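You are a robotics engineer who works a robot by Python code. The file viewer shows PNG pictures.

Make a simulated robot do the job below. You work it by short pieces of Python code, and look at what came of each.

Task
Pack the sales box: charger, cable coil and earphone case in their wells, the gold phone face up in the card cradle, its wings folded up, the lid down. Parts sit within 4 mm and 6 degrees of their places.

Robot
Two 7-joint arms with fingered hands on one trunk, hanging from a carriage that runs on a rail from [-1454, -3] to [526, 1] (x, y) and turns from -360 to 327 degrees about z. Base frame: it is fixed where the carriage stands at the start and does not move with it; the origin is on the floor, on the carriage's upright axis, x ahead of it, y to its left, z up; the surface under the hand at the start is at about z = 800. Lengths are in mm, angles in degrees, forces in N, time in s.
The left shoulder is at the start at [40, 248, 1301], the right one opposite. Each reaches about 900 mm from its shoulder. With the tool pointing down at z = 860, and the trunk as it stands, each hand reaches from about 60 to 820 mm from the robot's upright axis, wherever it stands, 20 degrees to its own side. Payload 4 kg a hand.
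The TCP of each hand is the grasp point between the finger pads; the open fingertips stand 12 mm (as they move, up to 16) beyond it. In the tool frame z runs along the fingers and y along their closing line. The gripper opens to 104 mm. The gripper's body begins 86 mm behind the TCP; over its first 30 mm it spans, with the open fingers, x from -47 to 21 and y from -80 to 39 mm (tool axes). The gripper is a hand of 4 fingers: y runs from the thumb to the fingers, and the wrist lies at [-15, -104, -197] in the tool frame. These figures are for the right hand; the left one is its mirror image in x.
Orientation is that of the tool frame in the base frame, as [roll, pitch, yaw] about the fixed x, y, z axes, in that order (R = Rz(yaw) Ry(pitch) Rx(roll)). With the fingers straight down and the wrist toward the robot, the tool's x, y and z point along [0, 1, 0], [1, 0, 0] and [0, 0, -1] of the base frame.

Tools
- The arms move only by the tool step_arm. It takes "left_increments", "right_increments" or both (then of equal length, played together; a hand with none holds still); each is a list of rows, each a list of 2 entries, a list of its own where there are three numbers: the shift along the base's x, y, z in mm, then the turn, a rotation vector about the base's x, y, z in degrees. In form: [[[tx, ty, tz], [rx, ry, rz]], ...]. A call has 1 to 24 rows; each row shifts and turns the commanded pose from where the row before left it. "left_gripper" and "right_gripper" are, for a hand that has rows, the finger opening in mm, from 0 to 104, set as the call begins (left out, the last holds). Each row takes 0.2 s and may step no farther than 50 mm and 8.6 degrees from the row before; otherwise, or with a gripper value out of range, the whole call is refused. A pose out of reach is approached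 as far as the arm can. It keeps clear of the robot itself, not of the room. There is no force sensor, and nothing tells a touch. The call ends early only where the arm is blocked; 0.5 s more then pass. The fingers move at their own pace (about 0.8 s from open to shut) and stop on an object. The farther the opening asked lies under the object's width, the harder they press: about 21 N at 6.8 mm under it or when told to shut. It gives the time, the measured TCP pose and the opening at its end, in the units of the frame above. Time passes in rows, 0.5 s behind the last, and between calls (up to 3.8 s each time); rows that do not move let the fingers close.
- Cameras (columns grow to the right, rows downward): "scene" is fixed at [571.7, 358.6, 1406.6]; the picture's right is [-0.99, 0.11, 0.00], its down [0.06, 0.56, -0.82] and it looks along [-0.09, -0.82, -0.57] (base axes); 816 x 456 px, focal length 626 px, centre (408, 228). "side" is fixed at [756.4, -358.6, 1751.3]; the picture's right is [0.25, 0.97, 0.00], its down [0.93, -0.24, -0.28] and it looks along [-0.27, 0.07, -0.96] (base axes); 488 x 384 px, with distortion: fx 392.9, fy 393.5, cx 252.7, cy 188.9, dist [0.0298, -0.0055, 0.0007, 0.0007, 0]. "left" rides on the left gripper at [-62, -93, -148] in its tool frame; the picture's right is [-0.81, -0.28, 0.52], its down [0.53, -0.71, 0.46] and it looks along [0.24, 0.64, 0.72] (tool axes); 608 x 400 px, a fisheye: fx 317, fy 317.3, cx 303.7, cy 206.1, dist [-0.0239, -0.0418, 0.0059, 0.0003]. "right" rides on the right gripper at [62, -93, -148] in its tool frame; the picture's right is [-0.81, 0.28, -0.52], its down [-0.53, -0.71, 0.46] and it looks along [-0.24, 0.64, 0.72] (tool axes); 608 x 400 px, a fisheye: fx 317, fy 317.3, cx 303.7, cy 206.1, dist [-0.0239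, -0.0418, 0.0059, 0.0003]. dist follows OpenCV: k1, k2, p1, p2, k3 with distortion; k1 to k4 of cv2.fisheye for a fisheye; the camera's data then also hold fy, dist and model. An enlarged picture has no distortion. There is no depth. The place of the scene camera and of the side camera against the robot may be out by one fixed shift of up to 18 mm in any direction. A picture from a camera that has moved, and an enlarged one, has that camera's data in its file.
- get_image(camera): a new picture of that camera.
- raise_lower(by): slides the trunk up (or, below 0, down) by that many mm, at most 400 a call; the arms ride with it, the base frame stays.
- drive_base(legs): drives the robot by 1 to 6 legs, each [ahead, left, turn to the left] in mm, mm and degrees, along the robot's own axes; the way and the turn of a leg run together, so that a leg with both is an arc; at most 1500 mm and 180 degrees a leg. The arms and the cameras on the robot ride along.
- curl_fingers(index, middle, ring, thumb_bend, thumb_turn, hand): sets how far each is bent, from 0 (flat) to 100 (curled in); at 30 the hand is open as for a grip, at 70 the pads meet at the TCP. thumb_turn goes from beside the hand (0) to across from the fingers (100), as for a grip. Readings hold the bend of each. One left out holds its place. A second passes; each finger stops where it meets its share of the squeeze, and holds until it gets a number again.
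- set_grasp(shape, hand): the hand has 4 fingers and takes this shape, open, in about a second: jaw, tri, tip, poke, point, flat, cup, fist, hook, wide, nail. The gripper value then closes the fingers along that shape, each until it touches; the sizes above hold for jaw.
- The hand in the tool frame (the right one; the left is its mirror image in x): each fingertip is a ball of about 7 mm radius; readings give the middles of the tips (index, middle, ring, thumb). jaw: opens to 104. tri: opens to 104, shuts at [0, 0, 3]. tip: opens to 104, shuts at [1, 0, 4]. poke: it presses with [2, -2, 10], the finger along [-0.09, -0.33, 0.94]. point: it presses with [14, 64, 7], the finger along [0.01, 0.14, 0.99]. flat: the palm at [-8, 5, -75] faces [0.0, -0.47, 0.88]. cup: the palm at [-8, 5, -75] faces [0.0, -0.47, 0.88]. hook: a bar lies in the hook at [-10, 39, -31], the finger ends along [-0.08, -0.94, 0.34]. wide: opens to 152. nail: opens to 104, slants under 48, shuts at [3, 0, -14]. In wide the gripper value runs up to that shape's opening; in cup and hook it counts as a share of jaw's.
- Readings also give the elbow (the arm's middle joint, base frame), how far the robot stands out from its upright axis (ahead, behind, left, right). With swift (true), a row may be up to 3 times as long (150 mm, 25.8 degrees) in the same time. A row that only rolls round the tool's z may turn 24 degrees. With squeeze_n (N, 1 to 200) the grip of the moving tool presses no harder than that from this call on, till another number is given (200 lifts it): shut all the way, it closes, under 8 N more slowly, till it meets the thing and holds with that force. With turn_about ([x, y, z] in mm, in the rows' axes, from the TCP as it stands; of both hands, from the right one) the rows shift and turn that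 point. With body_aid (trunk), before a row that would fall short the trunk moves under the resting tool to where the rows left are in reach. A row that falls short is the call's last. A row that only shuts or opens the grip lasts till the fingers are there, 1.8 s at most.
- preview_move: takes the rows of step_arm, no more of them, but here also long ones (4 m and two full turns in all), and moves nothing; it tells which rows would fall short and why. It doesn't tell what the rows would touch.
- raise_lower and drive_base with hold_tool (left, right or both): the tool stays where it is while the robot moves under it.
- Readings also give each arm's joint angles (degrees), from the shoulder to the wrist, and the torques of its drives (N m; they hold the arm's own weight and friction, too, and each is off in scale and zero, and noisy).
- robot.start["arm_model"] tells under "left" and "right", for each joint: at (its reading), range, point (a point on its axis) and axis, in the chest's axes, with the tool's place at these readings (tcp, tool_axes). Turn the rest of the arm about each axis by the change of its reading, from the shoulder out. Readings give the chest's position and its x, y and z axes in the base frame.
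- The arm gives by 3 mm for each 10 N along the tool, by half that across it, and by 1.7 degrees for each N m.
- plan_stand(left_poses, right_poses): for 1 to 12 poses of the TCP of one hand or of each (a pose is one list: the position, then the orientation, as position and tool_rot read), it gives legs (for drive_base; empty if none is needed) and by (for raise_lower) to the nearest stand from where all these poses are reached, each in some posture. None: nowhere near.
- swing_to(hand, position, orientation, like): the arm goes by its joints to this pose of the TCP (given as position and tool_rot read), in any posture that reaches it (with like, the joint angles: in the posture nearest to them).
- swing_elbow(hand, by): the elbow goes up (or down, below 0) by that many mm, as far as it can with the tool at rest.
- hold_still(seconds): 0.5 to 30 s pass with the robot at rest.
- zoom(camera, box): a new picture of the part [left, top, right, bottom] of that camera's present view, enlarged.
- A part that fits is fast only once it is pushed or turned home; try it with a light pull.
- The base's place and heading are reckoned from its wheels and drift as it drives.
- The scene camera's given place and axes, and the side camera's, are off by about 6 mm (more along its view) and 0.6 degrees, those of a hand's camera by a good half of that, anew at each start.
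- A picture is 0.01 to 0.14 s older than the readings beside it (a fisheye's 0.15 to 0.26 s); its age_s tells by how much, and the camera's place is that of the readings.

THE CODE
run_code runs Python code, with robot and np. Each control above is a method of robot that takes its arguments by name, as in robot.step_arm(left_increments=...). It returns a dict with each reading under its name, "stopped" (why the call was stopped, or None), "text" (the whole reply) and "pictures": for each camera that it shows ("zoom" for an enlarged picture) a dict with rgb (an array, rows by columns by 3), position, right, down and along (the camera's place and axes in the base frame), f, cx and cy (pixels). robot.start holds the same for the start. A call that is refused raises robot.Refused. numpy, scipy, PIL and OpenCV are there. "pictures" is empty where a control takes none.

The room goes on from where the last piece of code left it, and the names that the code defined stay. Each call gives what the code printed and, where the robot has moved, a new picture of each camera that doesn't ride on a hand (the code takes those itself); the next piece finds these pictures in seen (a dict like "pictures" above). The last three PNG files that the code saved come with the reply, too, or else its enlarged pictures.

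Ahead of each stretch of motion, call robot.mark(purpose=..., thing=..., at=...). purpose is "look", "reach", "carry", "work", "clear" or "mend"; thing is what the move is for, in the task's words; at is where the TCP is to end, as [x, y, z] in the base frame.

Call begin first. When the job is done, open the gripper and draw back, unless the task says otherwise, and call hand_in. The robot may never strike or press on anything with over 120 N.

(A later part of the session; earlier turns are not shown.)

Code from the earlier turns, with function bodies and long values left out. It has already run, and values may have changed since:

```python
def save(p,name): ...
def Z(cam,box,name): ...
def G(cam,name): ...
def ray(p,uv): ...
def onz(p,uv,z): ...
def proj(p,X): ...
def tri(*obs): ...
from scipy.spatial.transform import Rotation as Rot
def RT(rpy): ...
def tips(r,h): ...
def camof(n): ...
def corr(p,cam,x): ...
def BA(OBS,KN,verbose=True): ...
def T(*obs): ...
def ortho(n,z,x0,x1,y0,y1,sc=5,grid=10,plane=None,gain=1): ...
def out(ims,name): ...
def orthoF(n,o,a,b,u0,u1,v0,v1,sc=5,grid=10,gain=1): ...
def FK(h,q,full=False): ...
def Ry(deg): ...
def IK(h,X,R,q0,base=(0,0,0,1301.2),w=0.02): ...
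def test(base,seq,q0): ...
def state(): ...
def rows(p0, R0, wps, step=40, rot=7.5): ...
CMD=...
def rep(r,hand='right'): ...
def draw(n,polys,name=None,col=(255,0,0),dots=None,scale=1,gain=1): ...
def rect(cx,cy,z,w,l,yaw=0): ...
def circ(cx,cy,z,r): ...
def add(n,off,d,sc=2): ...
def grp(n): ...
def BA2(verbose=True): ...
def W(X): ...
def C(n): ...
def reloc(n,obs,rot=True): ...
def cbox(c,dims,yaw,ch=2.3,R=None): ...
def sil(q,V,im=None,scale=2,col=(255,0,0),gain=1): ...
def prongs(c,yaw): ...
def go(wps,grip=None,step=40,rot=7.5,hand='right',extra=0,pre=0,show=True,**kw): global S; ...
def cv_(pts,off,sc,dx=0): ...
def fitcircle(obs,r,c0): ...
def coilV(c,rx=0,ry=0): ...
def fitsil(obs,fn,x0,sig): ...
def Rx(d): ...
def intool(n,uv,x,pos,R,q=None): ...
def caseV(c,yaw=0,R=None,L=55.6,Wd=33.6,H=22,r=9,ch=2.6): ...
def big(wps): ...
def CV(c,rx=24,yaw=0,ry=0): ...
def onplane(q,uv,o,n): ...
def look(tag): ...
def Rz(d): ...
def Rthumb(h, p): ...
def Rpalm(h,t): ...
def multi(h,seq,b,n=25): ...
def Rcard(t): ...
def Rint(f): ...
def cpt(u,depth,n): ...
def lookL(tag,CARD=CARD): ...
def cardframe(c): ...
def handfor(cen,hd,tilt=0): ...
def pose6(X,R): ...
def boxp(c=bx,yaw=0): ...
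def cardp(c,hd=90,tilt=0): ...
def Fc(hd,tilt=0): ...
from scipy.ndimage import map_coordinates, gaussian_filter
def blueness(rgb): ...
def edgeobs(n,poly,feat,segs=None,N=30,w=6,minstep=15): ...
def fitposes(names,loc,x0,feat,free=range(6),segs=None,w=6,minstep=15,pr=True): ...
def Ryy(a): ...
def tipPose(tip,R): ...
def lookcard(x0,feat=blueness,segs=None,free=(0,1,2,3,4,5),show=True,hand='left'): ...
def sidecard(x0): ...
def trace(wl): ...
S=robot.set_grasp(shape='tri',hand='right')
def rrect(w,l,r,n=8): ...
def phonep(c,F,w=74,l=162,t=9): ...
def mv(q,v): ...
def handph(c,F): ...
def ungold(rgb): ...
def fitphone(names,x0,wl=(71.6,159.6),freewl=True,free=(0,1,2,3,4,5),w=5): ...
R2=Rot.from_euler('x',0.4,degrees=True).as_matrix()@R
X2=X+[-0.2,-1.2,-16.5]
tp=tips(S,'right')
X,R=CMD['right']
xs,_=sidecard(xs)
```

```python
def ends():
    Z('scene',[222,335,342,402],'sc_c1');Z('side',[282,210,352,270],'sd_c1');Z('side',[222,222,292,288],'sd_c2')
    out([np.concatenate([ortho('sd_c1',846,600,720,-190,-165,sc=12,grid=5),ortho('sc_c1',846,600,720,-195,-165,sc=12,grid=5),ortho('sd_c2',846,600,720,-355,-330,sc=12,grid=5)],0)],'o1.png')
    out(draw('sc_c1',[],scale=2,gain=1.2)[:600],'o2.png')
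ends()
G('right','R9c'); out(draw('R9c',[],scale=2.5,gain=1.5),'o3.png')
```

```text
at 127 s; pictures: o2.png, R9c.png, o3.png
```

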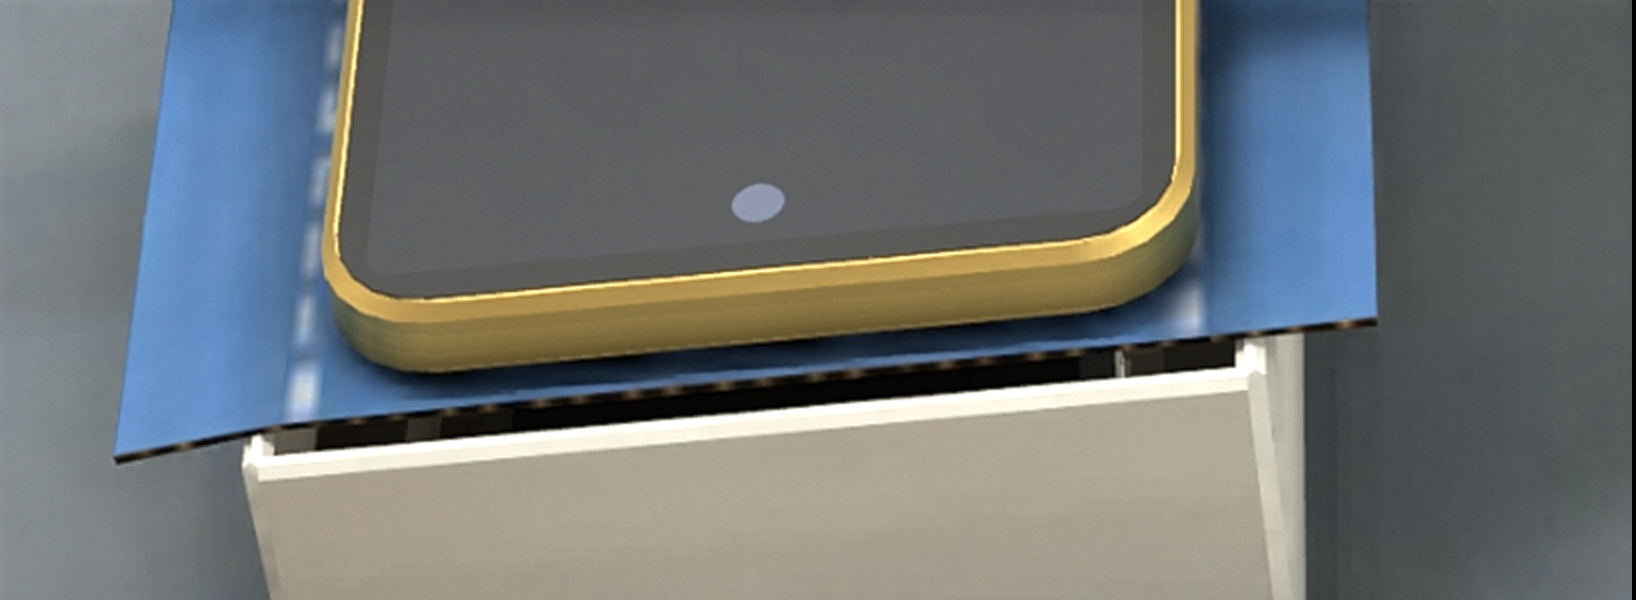

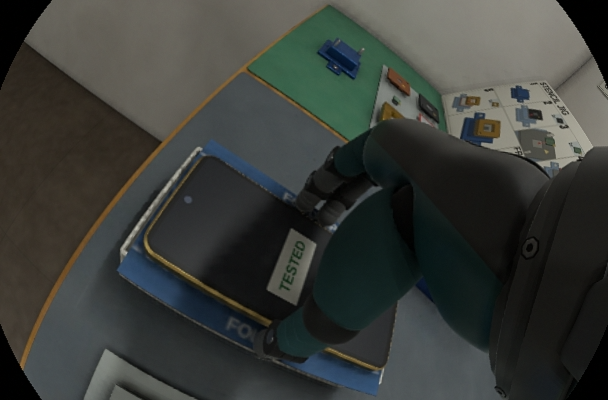

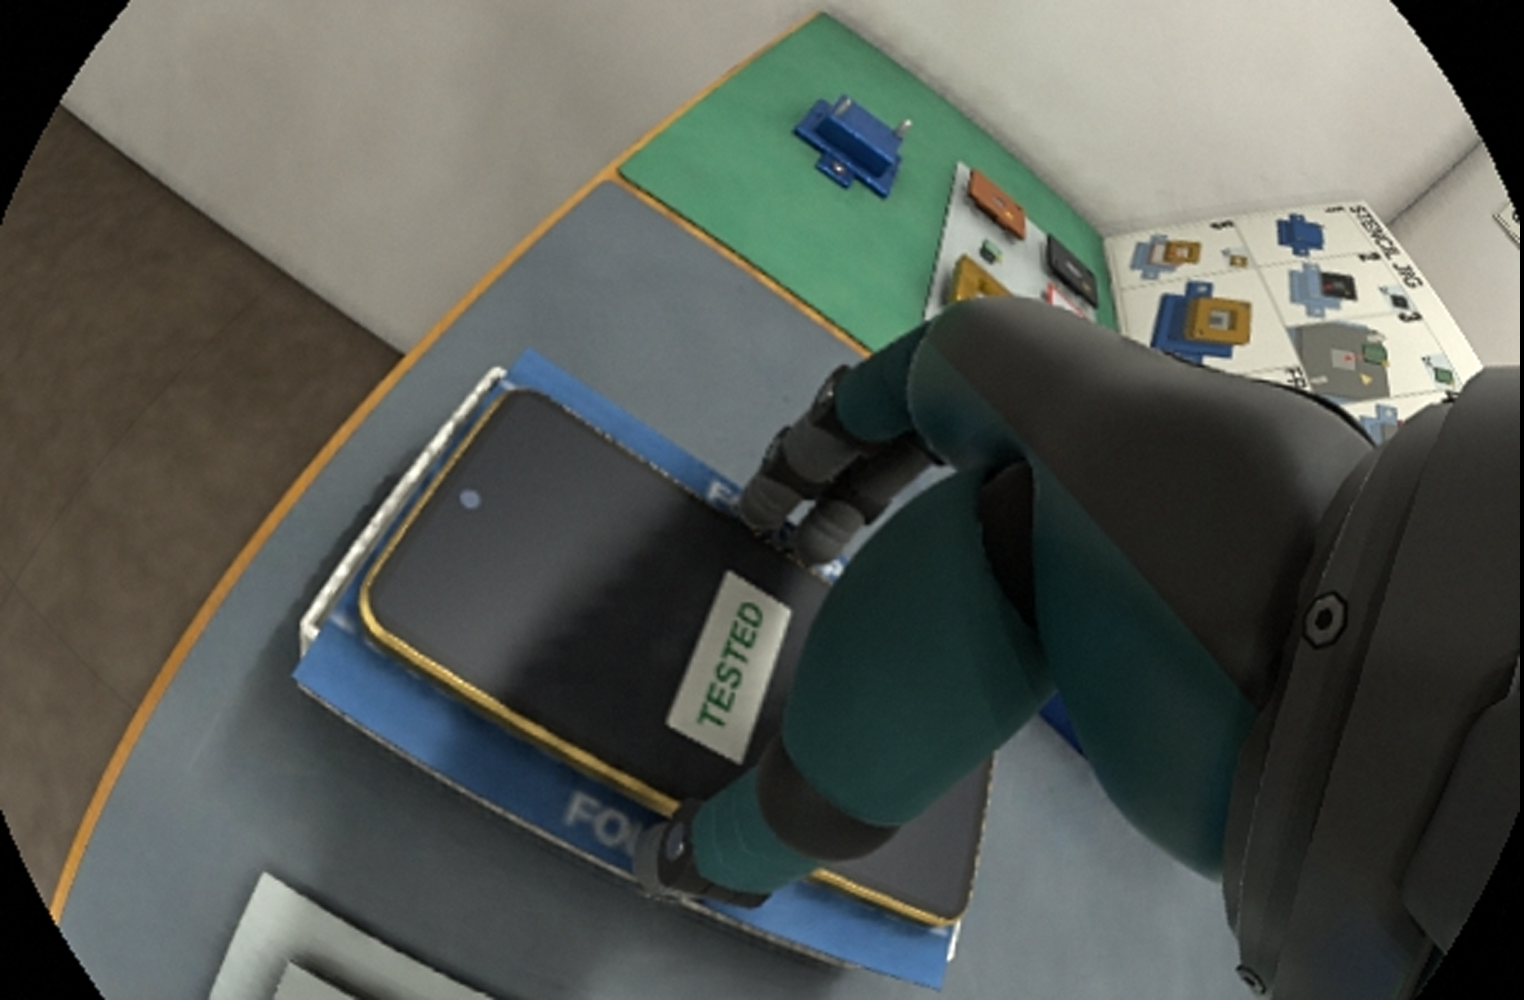

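View o1.png

```text
The path o1.png is not an absolute path, it should start with `/`. Maybe you meant /o1.png?
```

```python
out([np.concatenate([ortho('sd_c1',846,600,720,-190,-165,sc=12,grid=5),ortho('sc_c1',846,600,720,-195,-165,sc=12,grid=5),ortho('sd_c2',846,600,720,-355,-330,sc=12,grid=5)],0)],'o1.png')
tp=tips(S,'right'); print(tp.round(1))
Z('scene',[220,290,340,357],'sc_p3')
out([draw('sc_p3',[],scale=1.8,gain=1.5,dots=tp)],'o2.png')
```

```text
[[ 708.5 -248.4  854.7]
 [ 710.9 -266.   854.6]
 [ 658.9 -282.9  922.4]
 [ 612.5 -258.6  854.1]]
at 127 s; pictures: o1.png, sc_p3.png, o2.png
```

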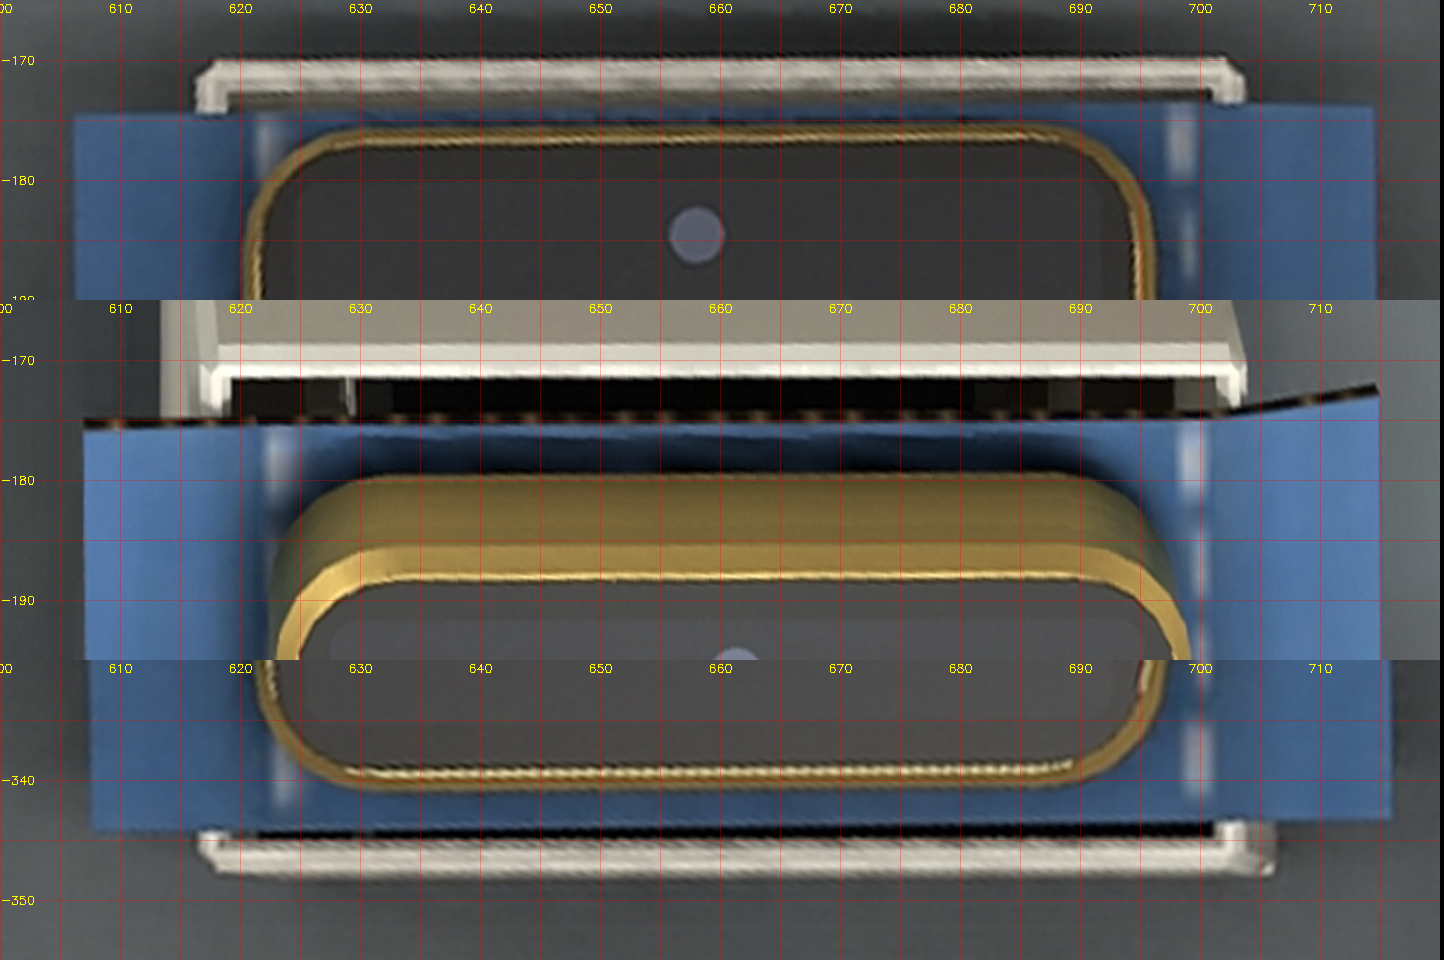

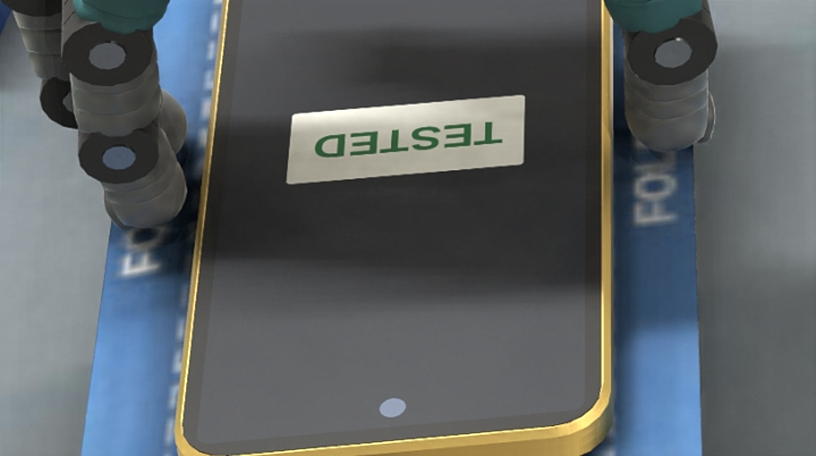

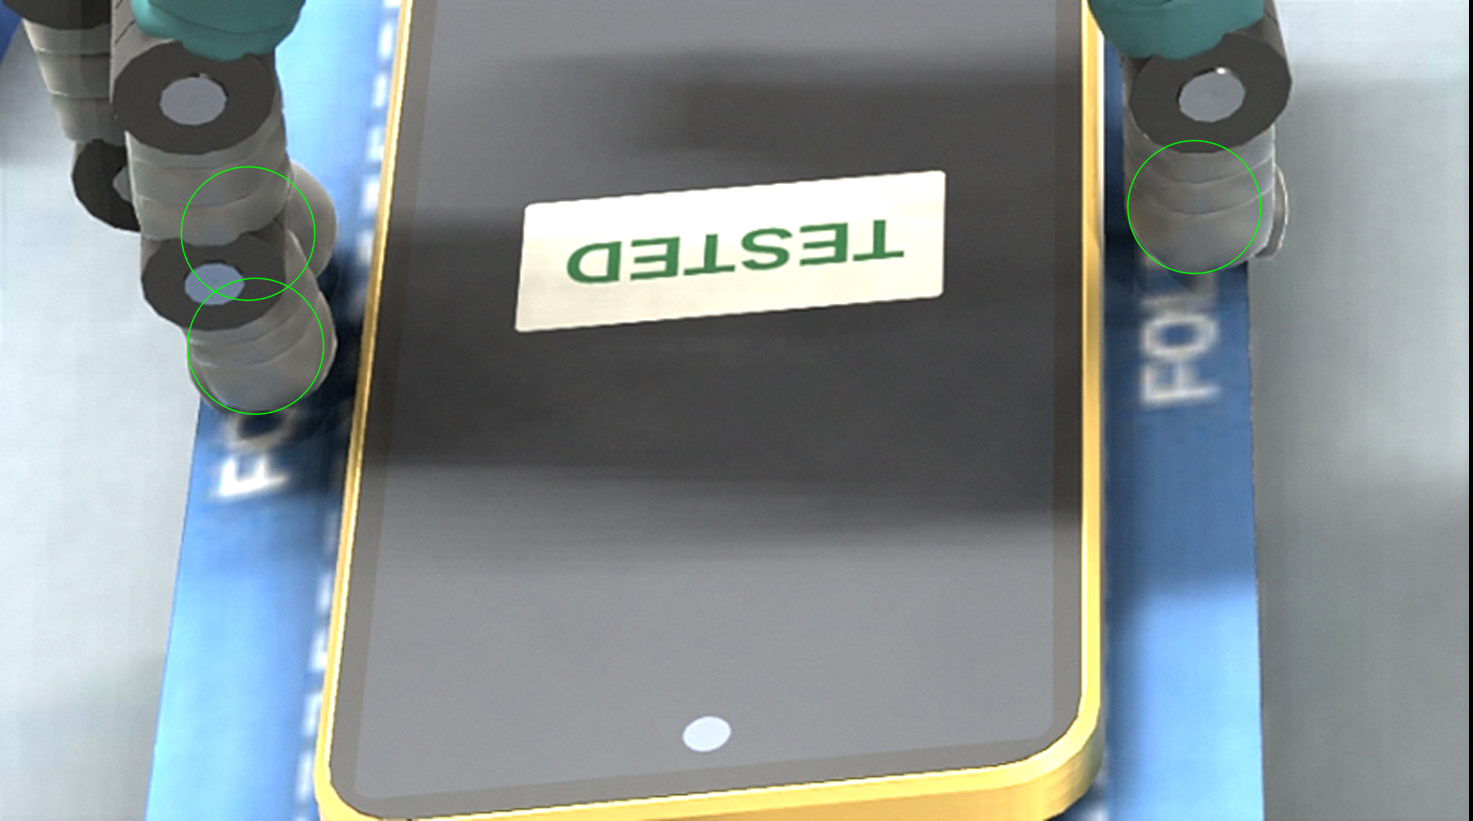

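```python
im=ortho('sc_c1',846,600,720,-180,-168,sc=12,grid=1000)
b=gaussian_filter(im[...,2].astype(float)-im[...,0],0.7)
xsx=[];ysx=[]
for c in range(7*12+6,int(114.5*12),6):
    col=b[:,c]; k=np.argmax(col>0.5*col[-70:].max()) ; 
    thr=0.5*col[k+4:k+8].mean(); k=np.argmax(col>thr); kk=k-1+(thr-col[k-1])/(col[k]-col[k-1])
    xsx.append(600+c/12); ysx.append(-168-kk/12)
xsx=np.array(xsx);ysx=np.array(ysx)
for lo,hi in[(608,618),(626,695),(704,714)]:
    m=(xsx>lo)&(xsx<hi); print(lo,hi,np.polyfit(xsx[m]-700,ysx[m],1).round(3))
m=xsx>694; print(np.c_[xsx[m],ysx[m]].round(2).T)
out(ortho('sc_c1',846,690,718,-184,-168,sc=50,grid=2,gain=1.3),'o1.png')
```

```text
608 618 [   0.04 -172.49]
626 695 [   0.01 -175.06]
704 714 [   0.13 -175.02]
[[ 694.5   695.    695.5   696.    696.5   697.    697.5   698.    698.5   699.    699.5   700.    700.5   701.    701.5   702.    702.5   703.
   703.5   704.    704.5   705.    705.5   706.    706.5   707.    707.5   708.    708.5   709.    709.5   710.    710.5   711.    711.5   712.
   712.5   713.    713.5   714.  ]
 [-175.09 -175.04 -174.97 -174.95 -174.95 -174.95 -175.01 -175.04 -174.96 -174.88 -174.87 -174.86 -174.9  -174.97 -175.   -174.9  -174.77 -174.63
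  -174.51 -174.5  -174.44 -174.4  -174.33 -174.23 -174.15 -174.07 -174.03 -173.96 -173.99 -173.93 -173.87 -173.73 -173.6  -173.53 -173.5  -173.49
  -173.44 -173.37 -173.27 -173.19]]
at 127 s; pictures: o1.png
```

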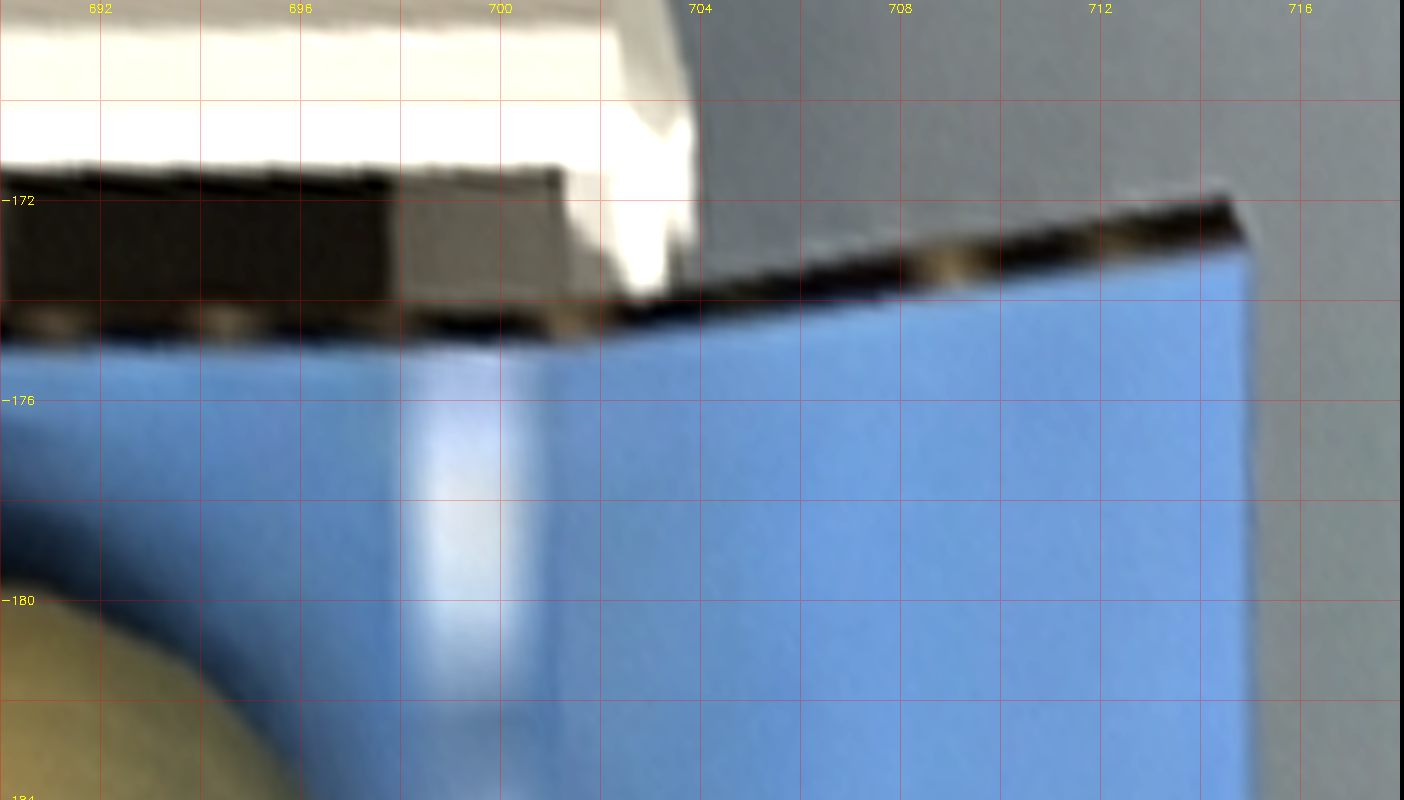

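```python
X,R=CMD['right']
ti=np.array([8.8,45.7,3.8]); offR=np.array([707.8,-248.4,854.7])-(X+R@ti); print(offR)
def ip(tip,Rr_): return np.array(tip,float)-offR-Rr_@ti,Rr_
Ra=Ryy(7.4)@R; Rb=Rz(5)@Ryy(15)@R
w=[ip([708,-248.6,859.5],Ra),ip([726.5,-270,857],Rb),ip([726.5,-271,846.3],Rb)]
rw=rows(X,R,w,30,8.5); print(len(rw),robot.preview_move(right_increments=rw)['text'])
robot.mark(purpose='mend',thing='card cradle',at=w[-1][0].round(0).tolist())
go(w,step=30,rot=8.5)
tp=tips(S,'right'); print(tp.round(1))
ends()
Z('scene',[200,280,340,380],'sc_p3')
out([draw('sc_p3',[],scale=1.8,gain=1.5,dots=tp)],'o3.png')
out([np.concatenate([ortho('sd_c1',846,600,720,-190,-165,sc=12,grid=5),ortho('sc_c1',846,600,720,-185,-165,sc=12,grid=5),ortho('sd_c2',846,600,720,-355,-330,sc=12,grid=5)],0)],'o1.png')
```

```text
[ 0.79 -1.34  0.84]
4 every row is in reach
right fingertips at the last pose, as now bent (base frame): [[726.0, -270.0, 844.0], [729.0, -288.0, 843.0], [699.0, -308.0, 923.0], [634.0, -288.0, 870.0]]
t 128.2 stopped None pos [682.9, -284.0, 859.9] err [-0.7 -1.4 -1. ] [-0.1 -0.  -0.2] open 77.9 bend [40.0, 39.0, 95.0, 41.0, 98.0]
  tips [[8.8, 46.3, 3.8], [-9.5, 47.5, 4.0], [-24.9, -6.9, -56.0], [0.6, -46.9, 3.1]] q [40.9, 34.5, -77.4, 88.1, 38.0, -53.7, 33.3] chest [285.3, 0.4, 1410.8]
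[[ 725.7 -271.2  844.3]
 [ 728.4 -289.3  843.7]
 [ 693.  -308.5  915.6]
 [ 636.9 -287.6  869. ]]
at 128 s; pictures: scene, side, sc_p3.png, o3.png, o1.png
```

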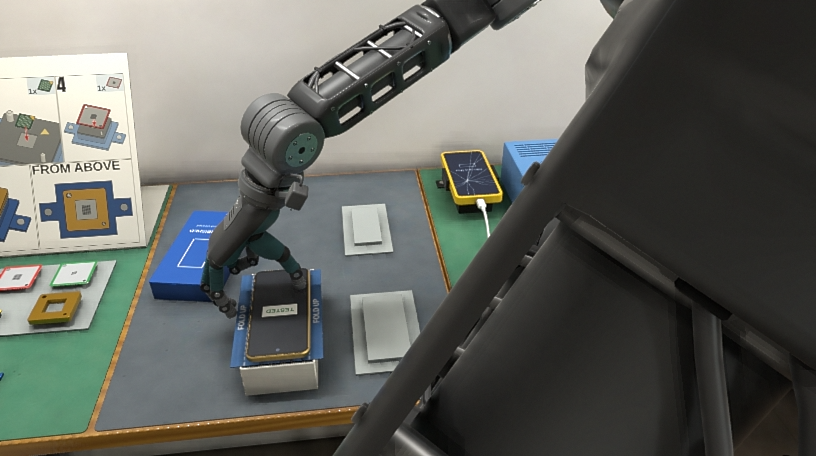

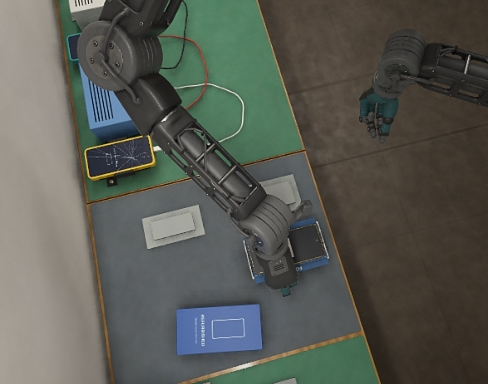

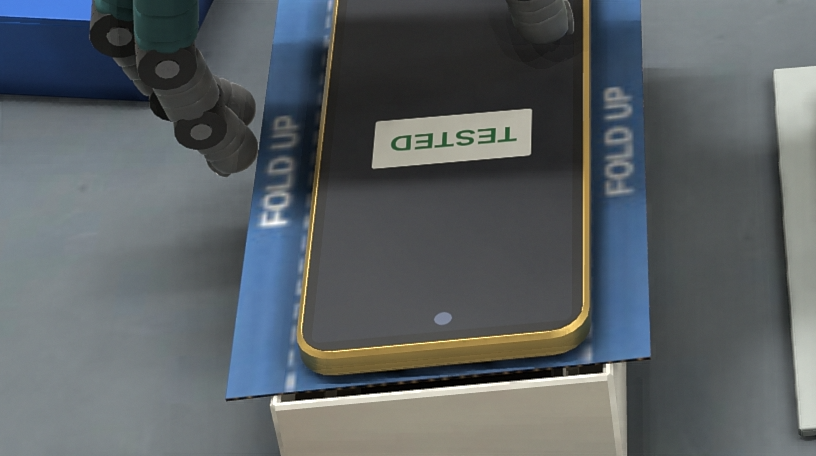

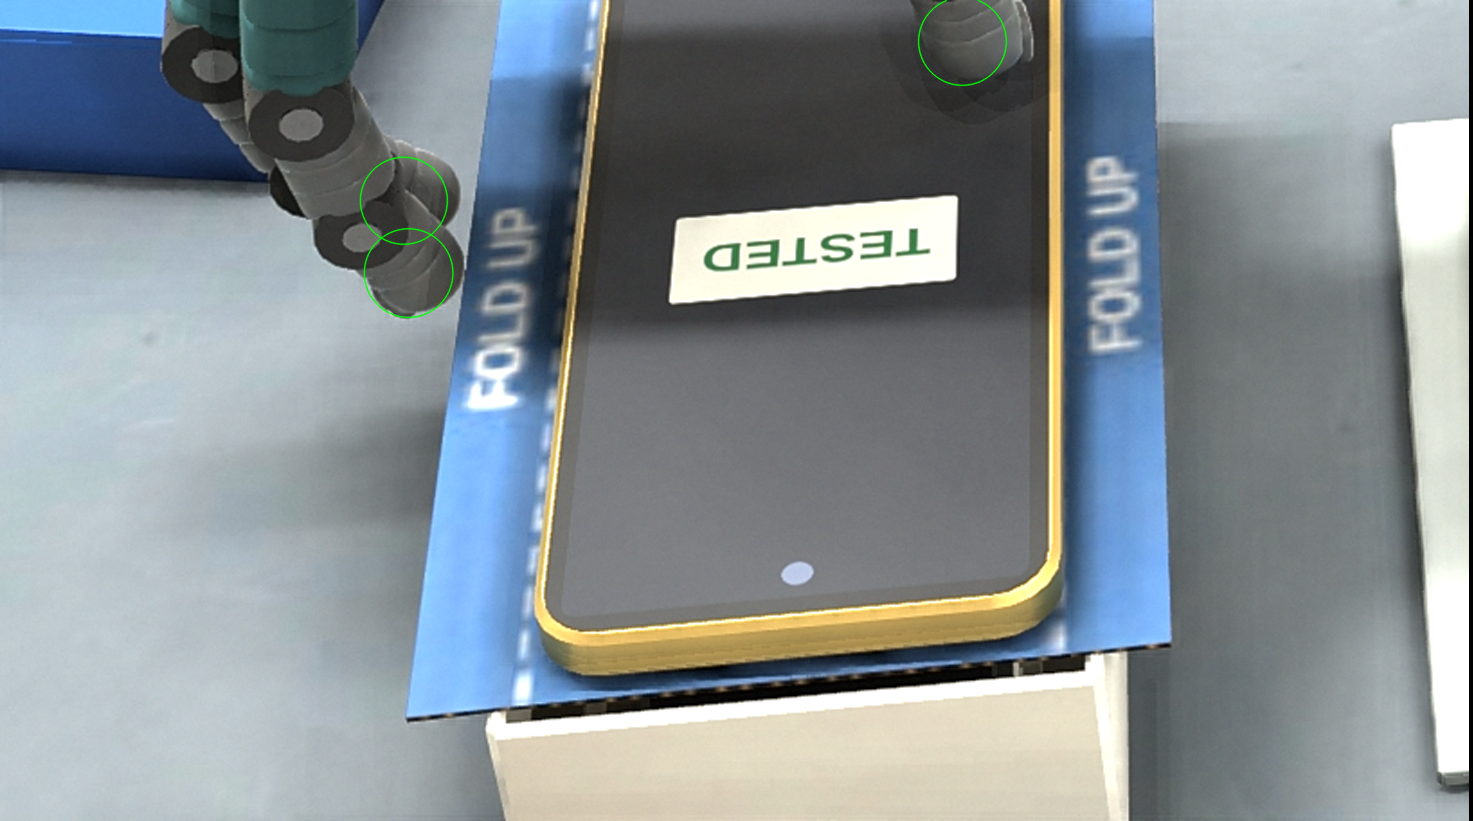

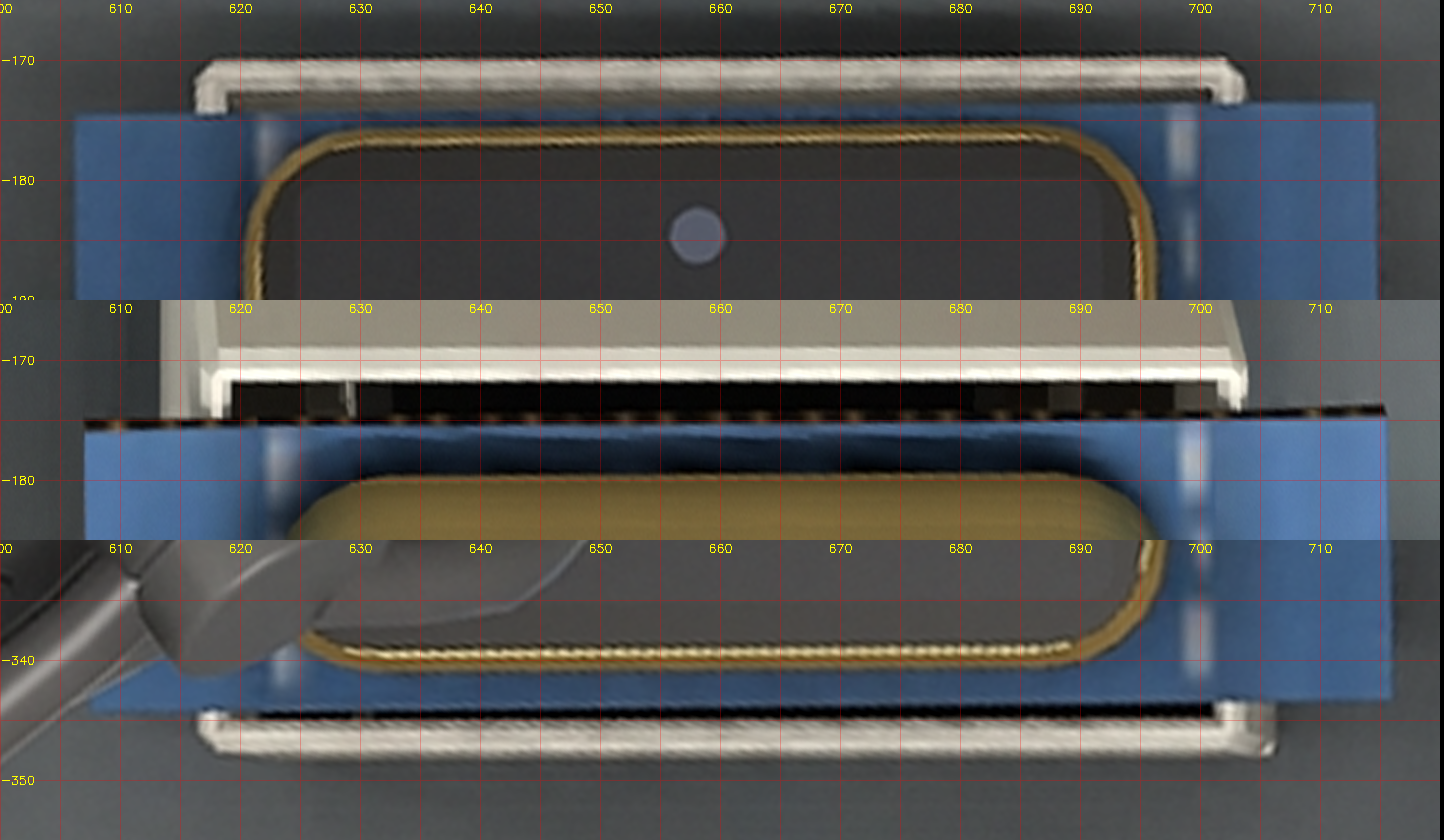

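```python
def edgex(n,y0,y1,x0,x1,feat,sign,z=846):
    q=C(n); im=gaussian_filter(feat(q['rgb']),0.6); xs_=np.arange(x0,x1,0.05); pr=0
    for y in np.linspace(y0,y1,12):
        uv=proj(q,np.c_[xs_,np.full_like(xs_,y),np.full_like(xs_,z)]); pr=pr+map_coordinates(im,[uv[:,1],uv[:,0]],order=3)
    g=sign*np.gradient(pr); k=np.argmax(g); m=(g>0.4*g[k])&(abs(xs_-xs_[k])<1); return round(float((xs_[m]*g[m]).sum()/g[m].sum()),2)
lum=lambda rgb: np.asarray(rgb).astype(float).mean(2)
def meas():
    Z('scene',[222,335,342,402],'sc_c1');Z('side',[282,210,352,270],'sd_c1');Z('side',[222,222,292,288],'sd_c2')
    a=edgex('sd_c1',-176,-182,710,718,blueness,-1); an=edgex('sd_c1',-177,-183,602,610,blueness,1); b=edgex('sd_c2',-335,-341,710,719,blueness,-1)
    wa=edgex('sd_c1',-171.8,-172.8,702.5,706,lum,-1); wb=edgex('sd_c2',-343.7,-344.4,699,702,lum,1)
    print('far edge +y',a,'(near',an,') -y',b,' walls',wa,wb)
meas()
X,R=CMD['right']
go([(X+[-1.9,0,1.0],R)])
meas()
```

```text
far edge +y 714.7 (near 606.15 ) -y 715.95  walls 703.68 701.32
t 128.8 stopped None pos [681.6, -284.2, 860.8] err [-0.1 -1.6 -1.1] [-0.2 -0.  -0.2] open 77.9 bend [40.0, 39.0, 95.0, 41.0, 98.0]
  tips [[8.8, 46.3, 3.8], [-9.5, 47.5, 4.0], [-25.0, -6.8, -54.7], [0.6, -46.9, 3.1]] q [40.8, 34.7, -77.4, 88.5, 37.7, -53.7, 33.5] chest [285.3, 0.4, 1410.7]
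far edge +y 714.7 (near 606.16 ) -y 715.95  walls 703.68 701.33
at 129 s; pictures: scene, side, sc_c1.png, sd_c1.png, sd_c2.png
```

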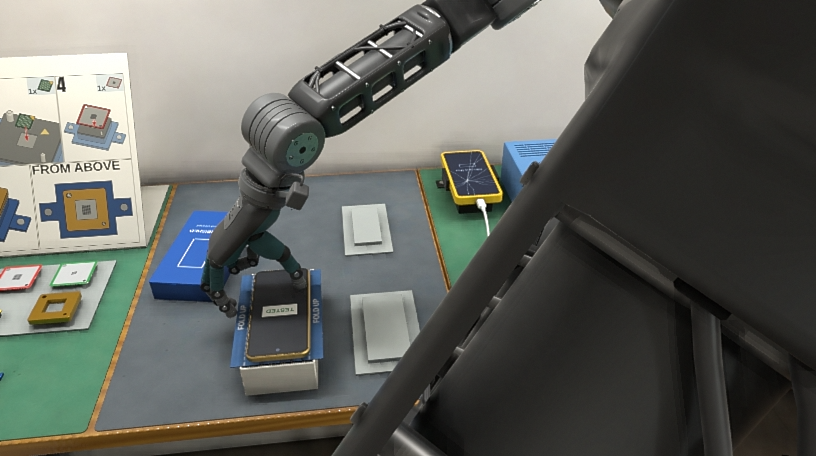

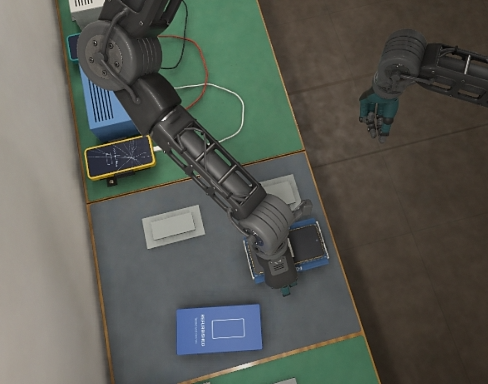

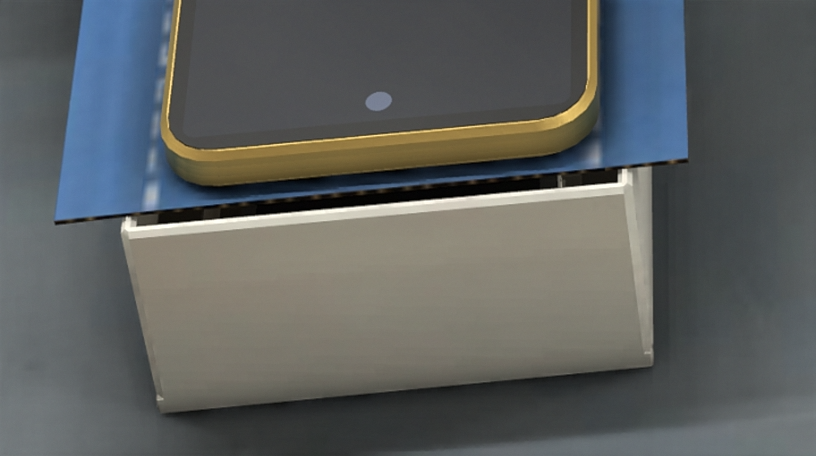

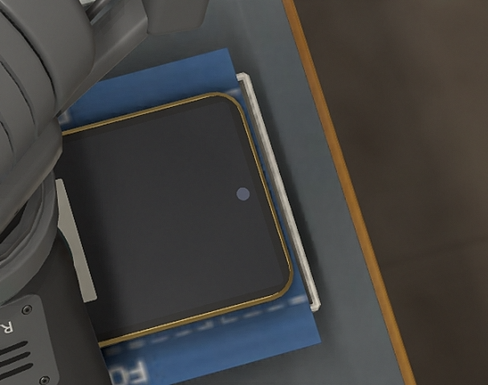

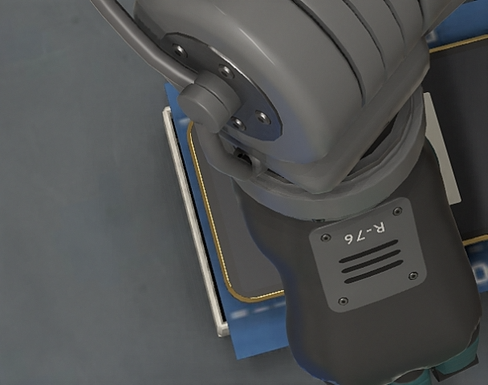

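```python
X,R=CMD['right']
go([(X+[-1.3,0,0],R)])
meas()
Z('scene',[200,280,340,380],'sc_p3')
out([draw('sc_p3',[],scale=1.8,gain=1.5)],'o3.png')
```

```text
t 129.2 stopped None pos [680.0, -283.6, 860.4] err [-0.4 -1.  -1.5] [-0.2 -0.1 -0.2] open 77.9 bend [40.0, 39.0, 95.0, 41.0, 98.0]
  tips [[8.8, 46.3, 3.8], [-9.5, 47.5, 4.0], [-25.0, -6.8, -54.7], [0.6, -46.9, 3.1]] q [40.7, 34.8, -77.4, 88.7, 37.6, -53.8, 33.7] chest [285.3, 0.4, 1410.7]
far edge +y 714.69 (near 606.11 ) -y 715.91  walls 703.69 701.33
at 129 s; pictures: scene, side, sd_c2.png, sc_p3.png, o3.png
```

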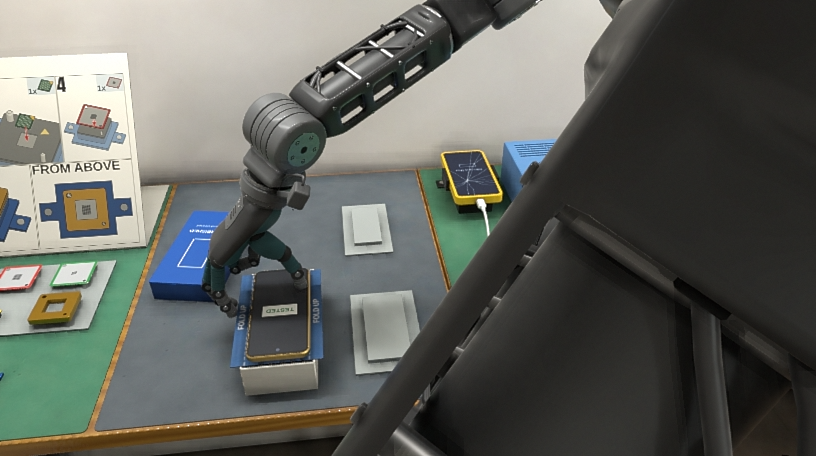

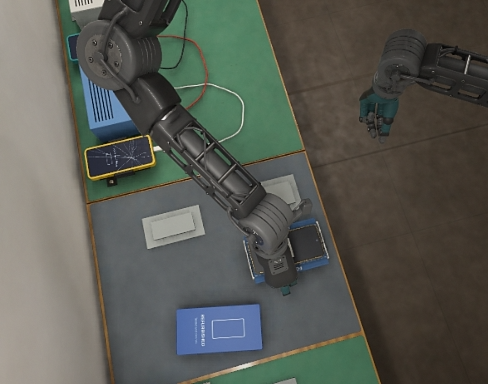

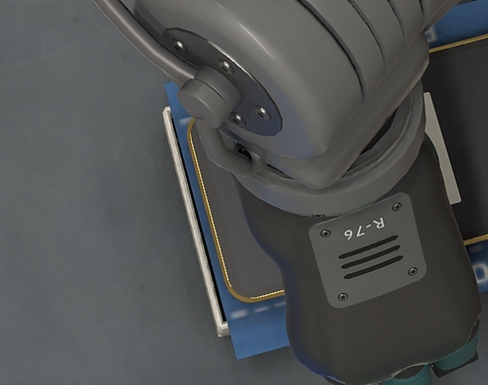

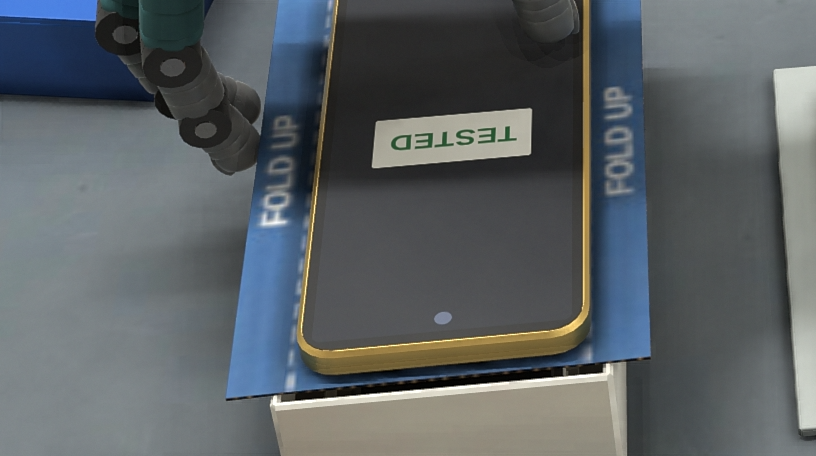

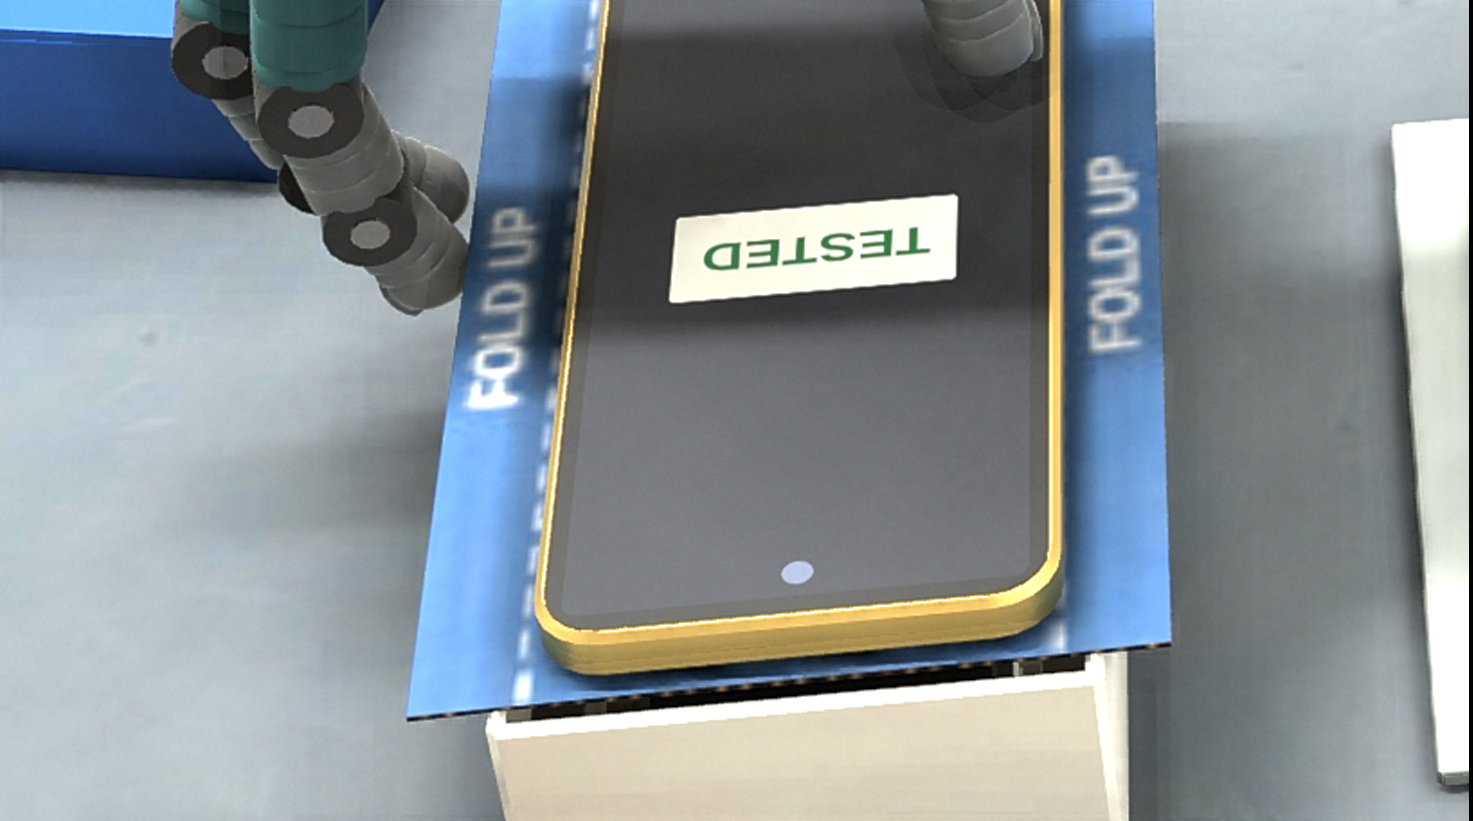

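```python
X,R=CMD['right']
go([(X+[-1.3,0,0],R)])
meas()
```

```text
t 129.7 stopped None pos [679.4, -284.2, 860.5] err [ 0.3 -1.6 -1.4] [-0.2 -0.1 -0.2] open 78.0 bend [39.0, 39.0, 95.0, 41.0, 98.0]
  tips [[9.8, 47.4, 3.8], [-9.5, 47.5, 4.0], [-25.0, -6.8, -54.7], [0.6, -46.9, 3.1]] q [40.6, 35.0, -77.4, 89.0, 37.5, -53.7, 33.7] chest [285.4, 0.4, 1410.7]
far edge +y 714.6 (near 606.04 ) -y 715.8  walls 703.7 701.32
at 130 s; pictures: scene, side, sc_c1.png, sd_c1.png, sd_c2.png
```

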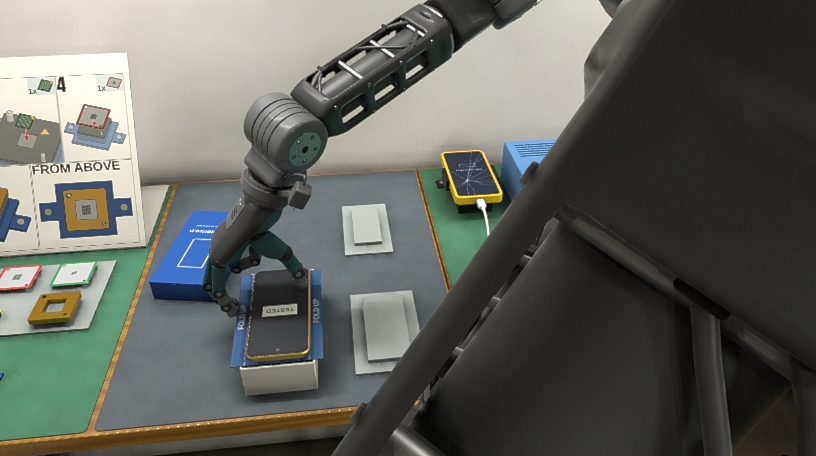

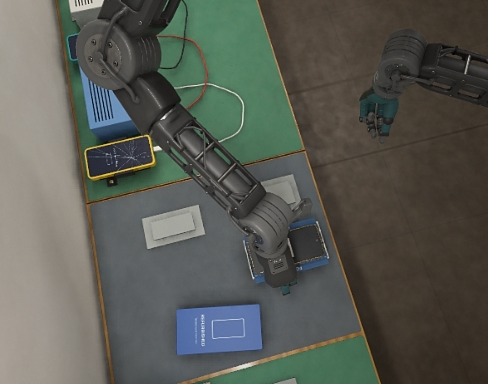

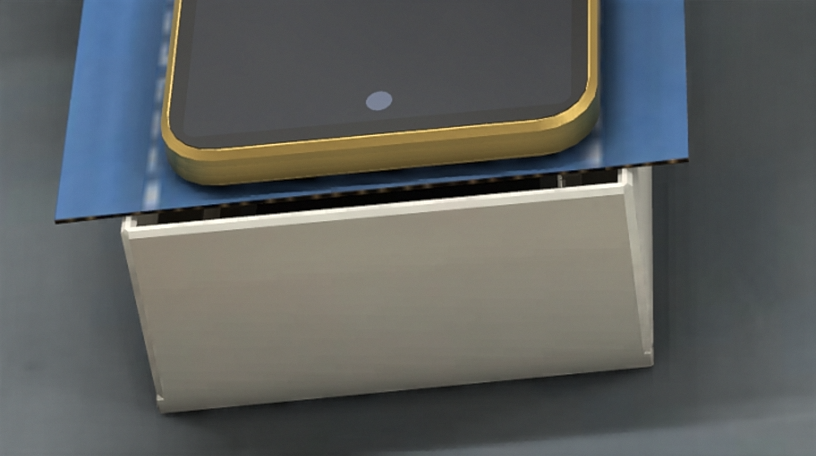

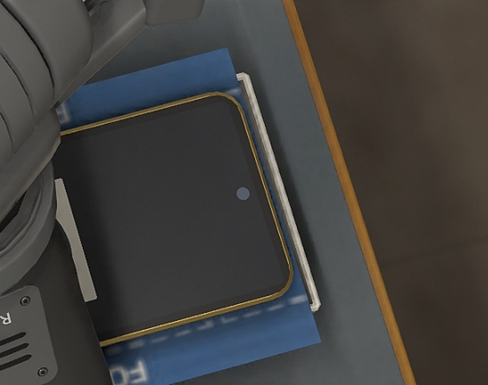

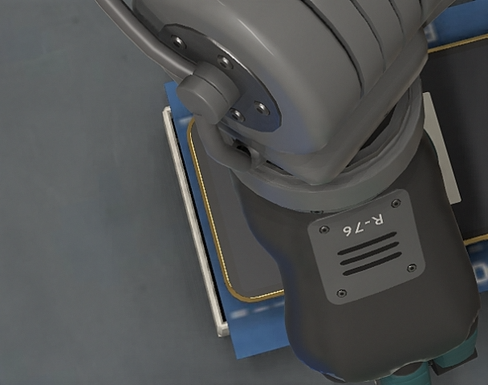

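```python
X,R=CMD['right']
go([(X+[-1.5,0,0],R)],extra=1)
meas()
```

```text
t 130.3 stopped None pos [677.6, -284.1, 862.4] err [ 0.  -1.5  0.5] [-0.2 -0.1 -0.3] open 78.1 bend [39.0, 39.0, 95.0, 41.0, 98.0]
  tips [[9.8, 47.4, 3.8], [-9.5, 47.5, 4.0], [-25.0, -6.8, -54.7], [0.6, -46.9, 3.1]] q [40.5, 35.3, -77.3, 89.5, 37.4, -53.9, 34.0] chest [285.4, 0.4, 1410.7]
far edge +y 713.8 (near 605.25 ) -y 714.05  walls 703.58 701.22
at 130 s; pictures: scene, side, sc_c1.png, sd_c1.png, sd_c2.png
```

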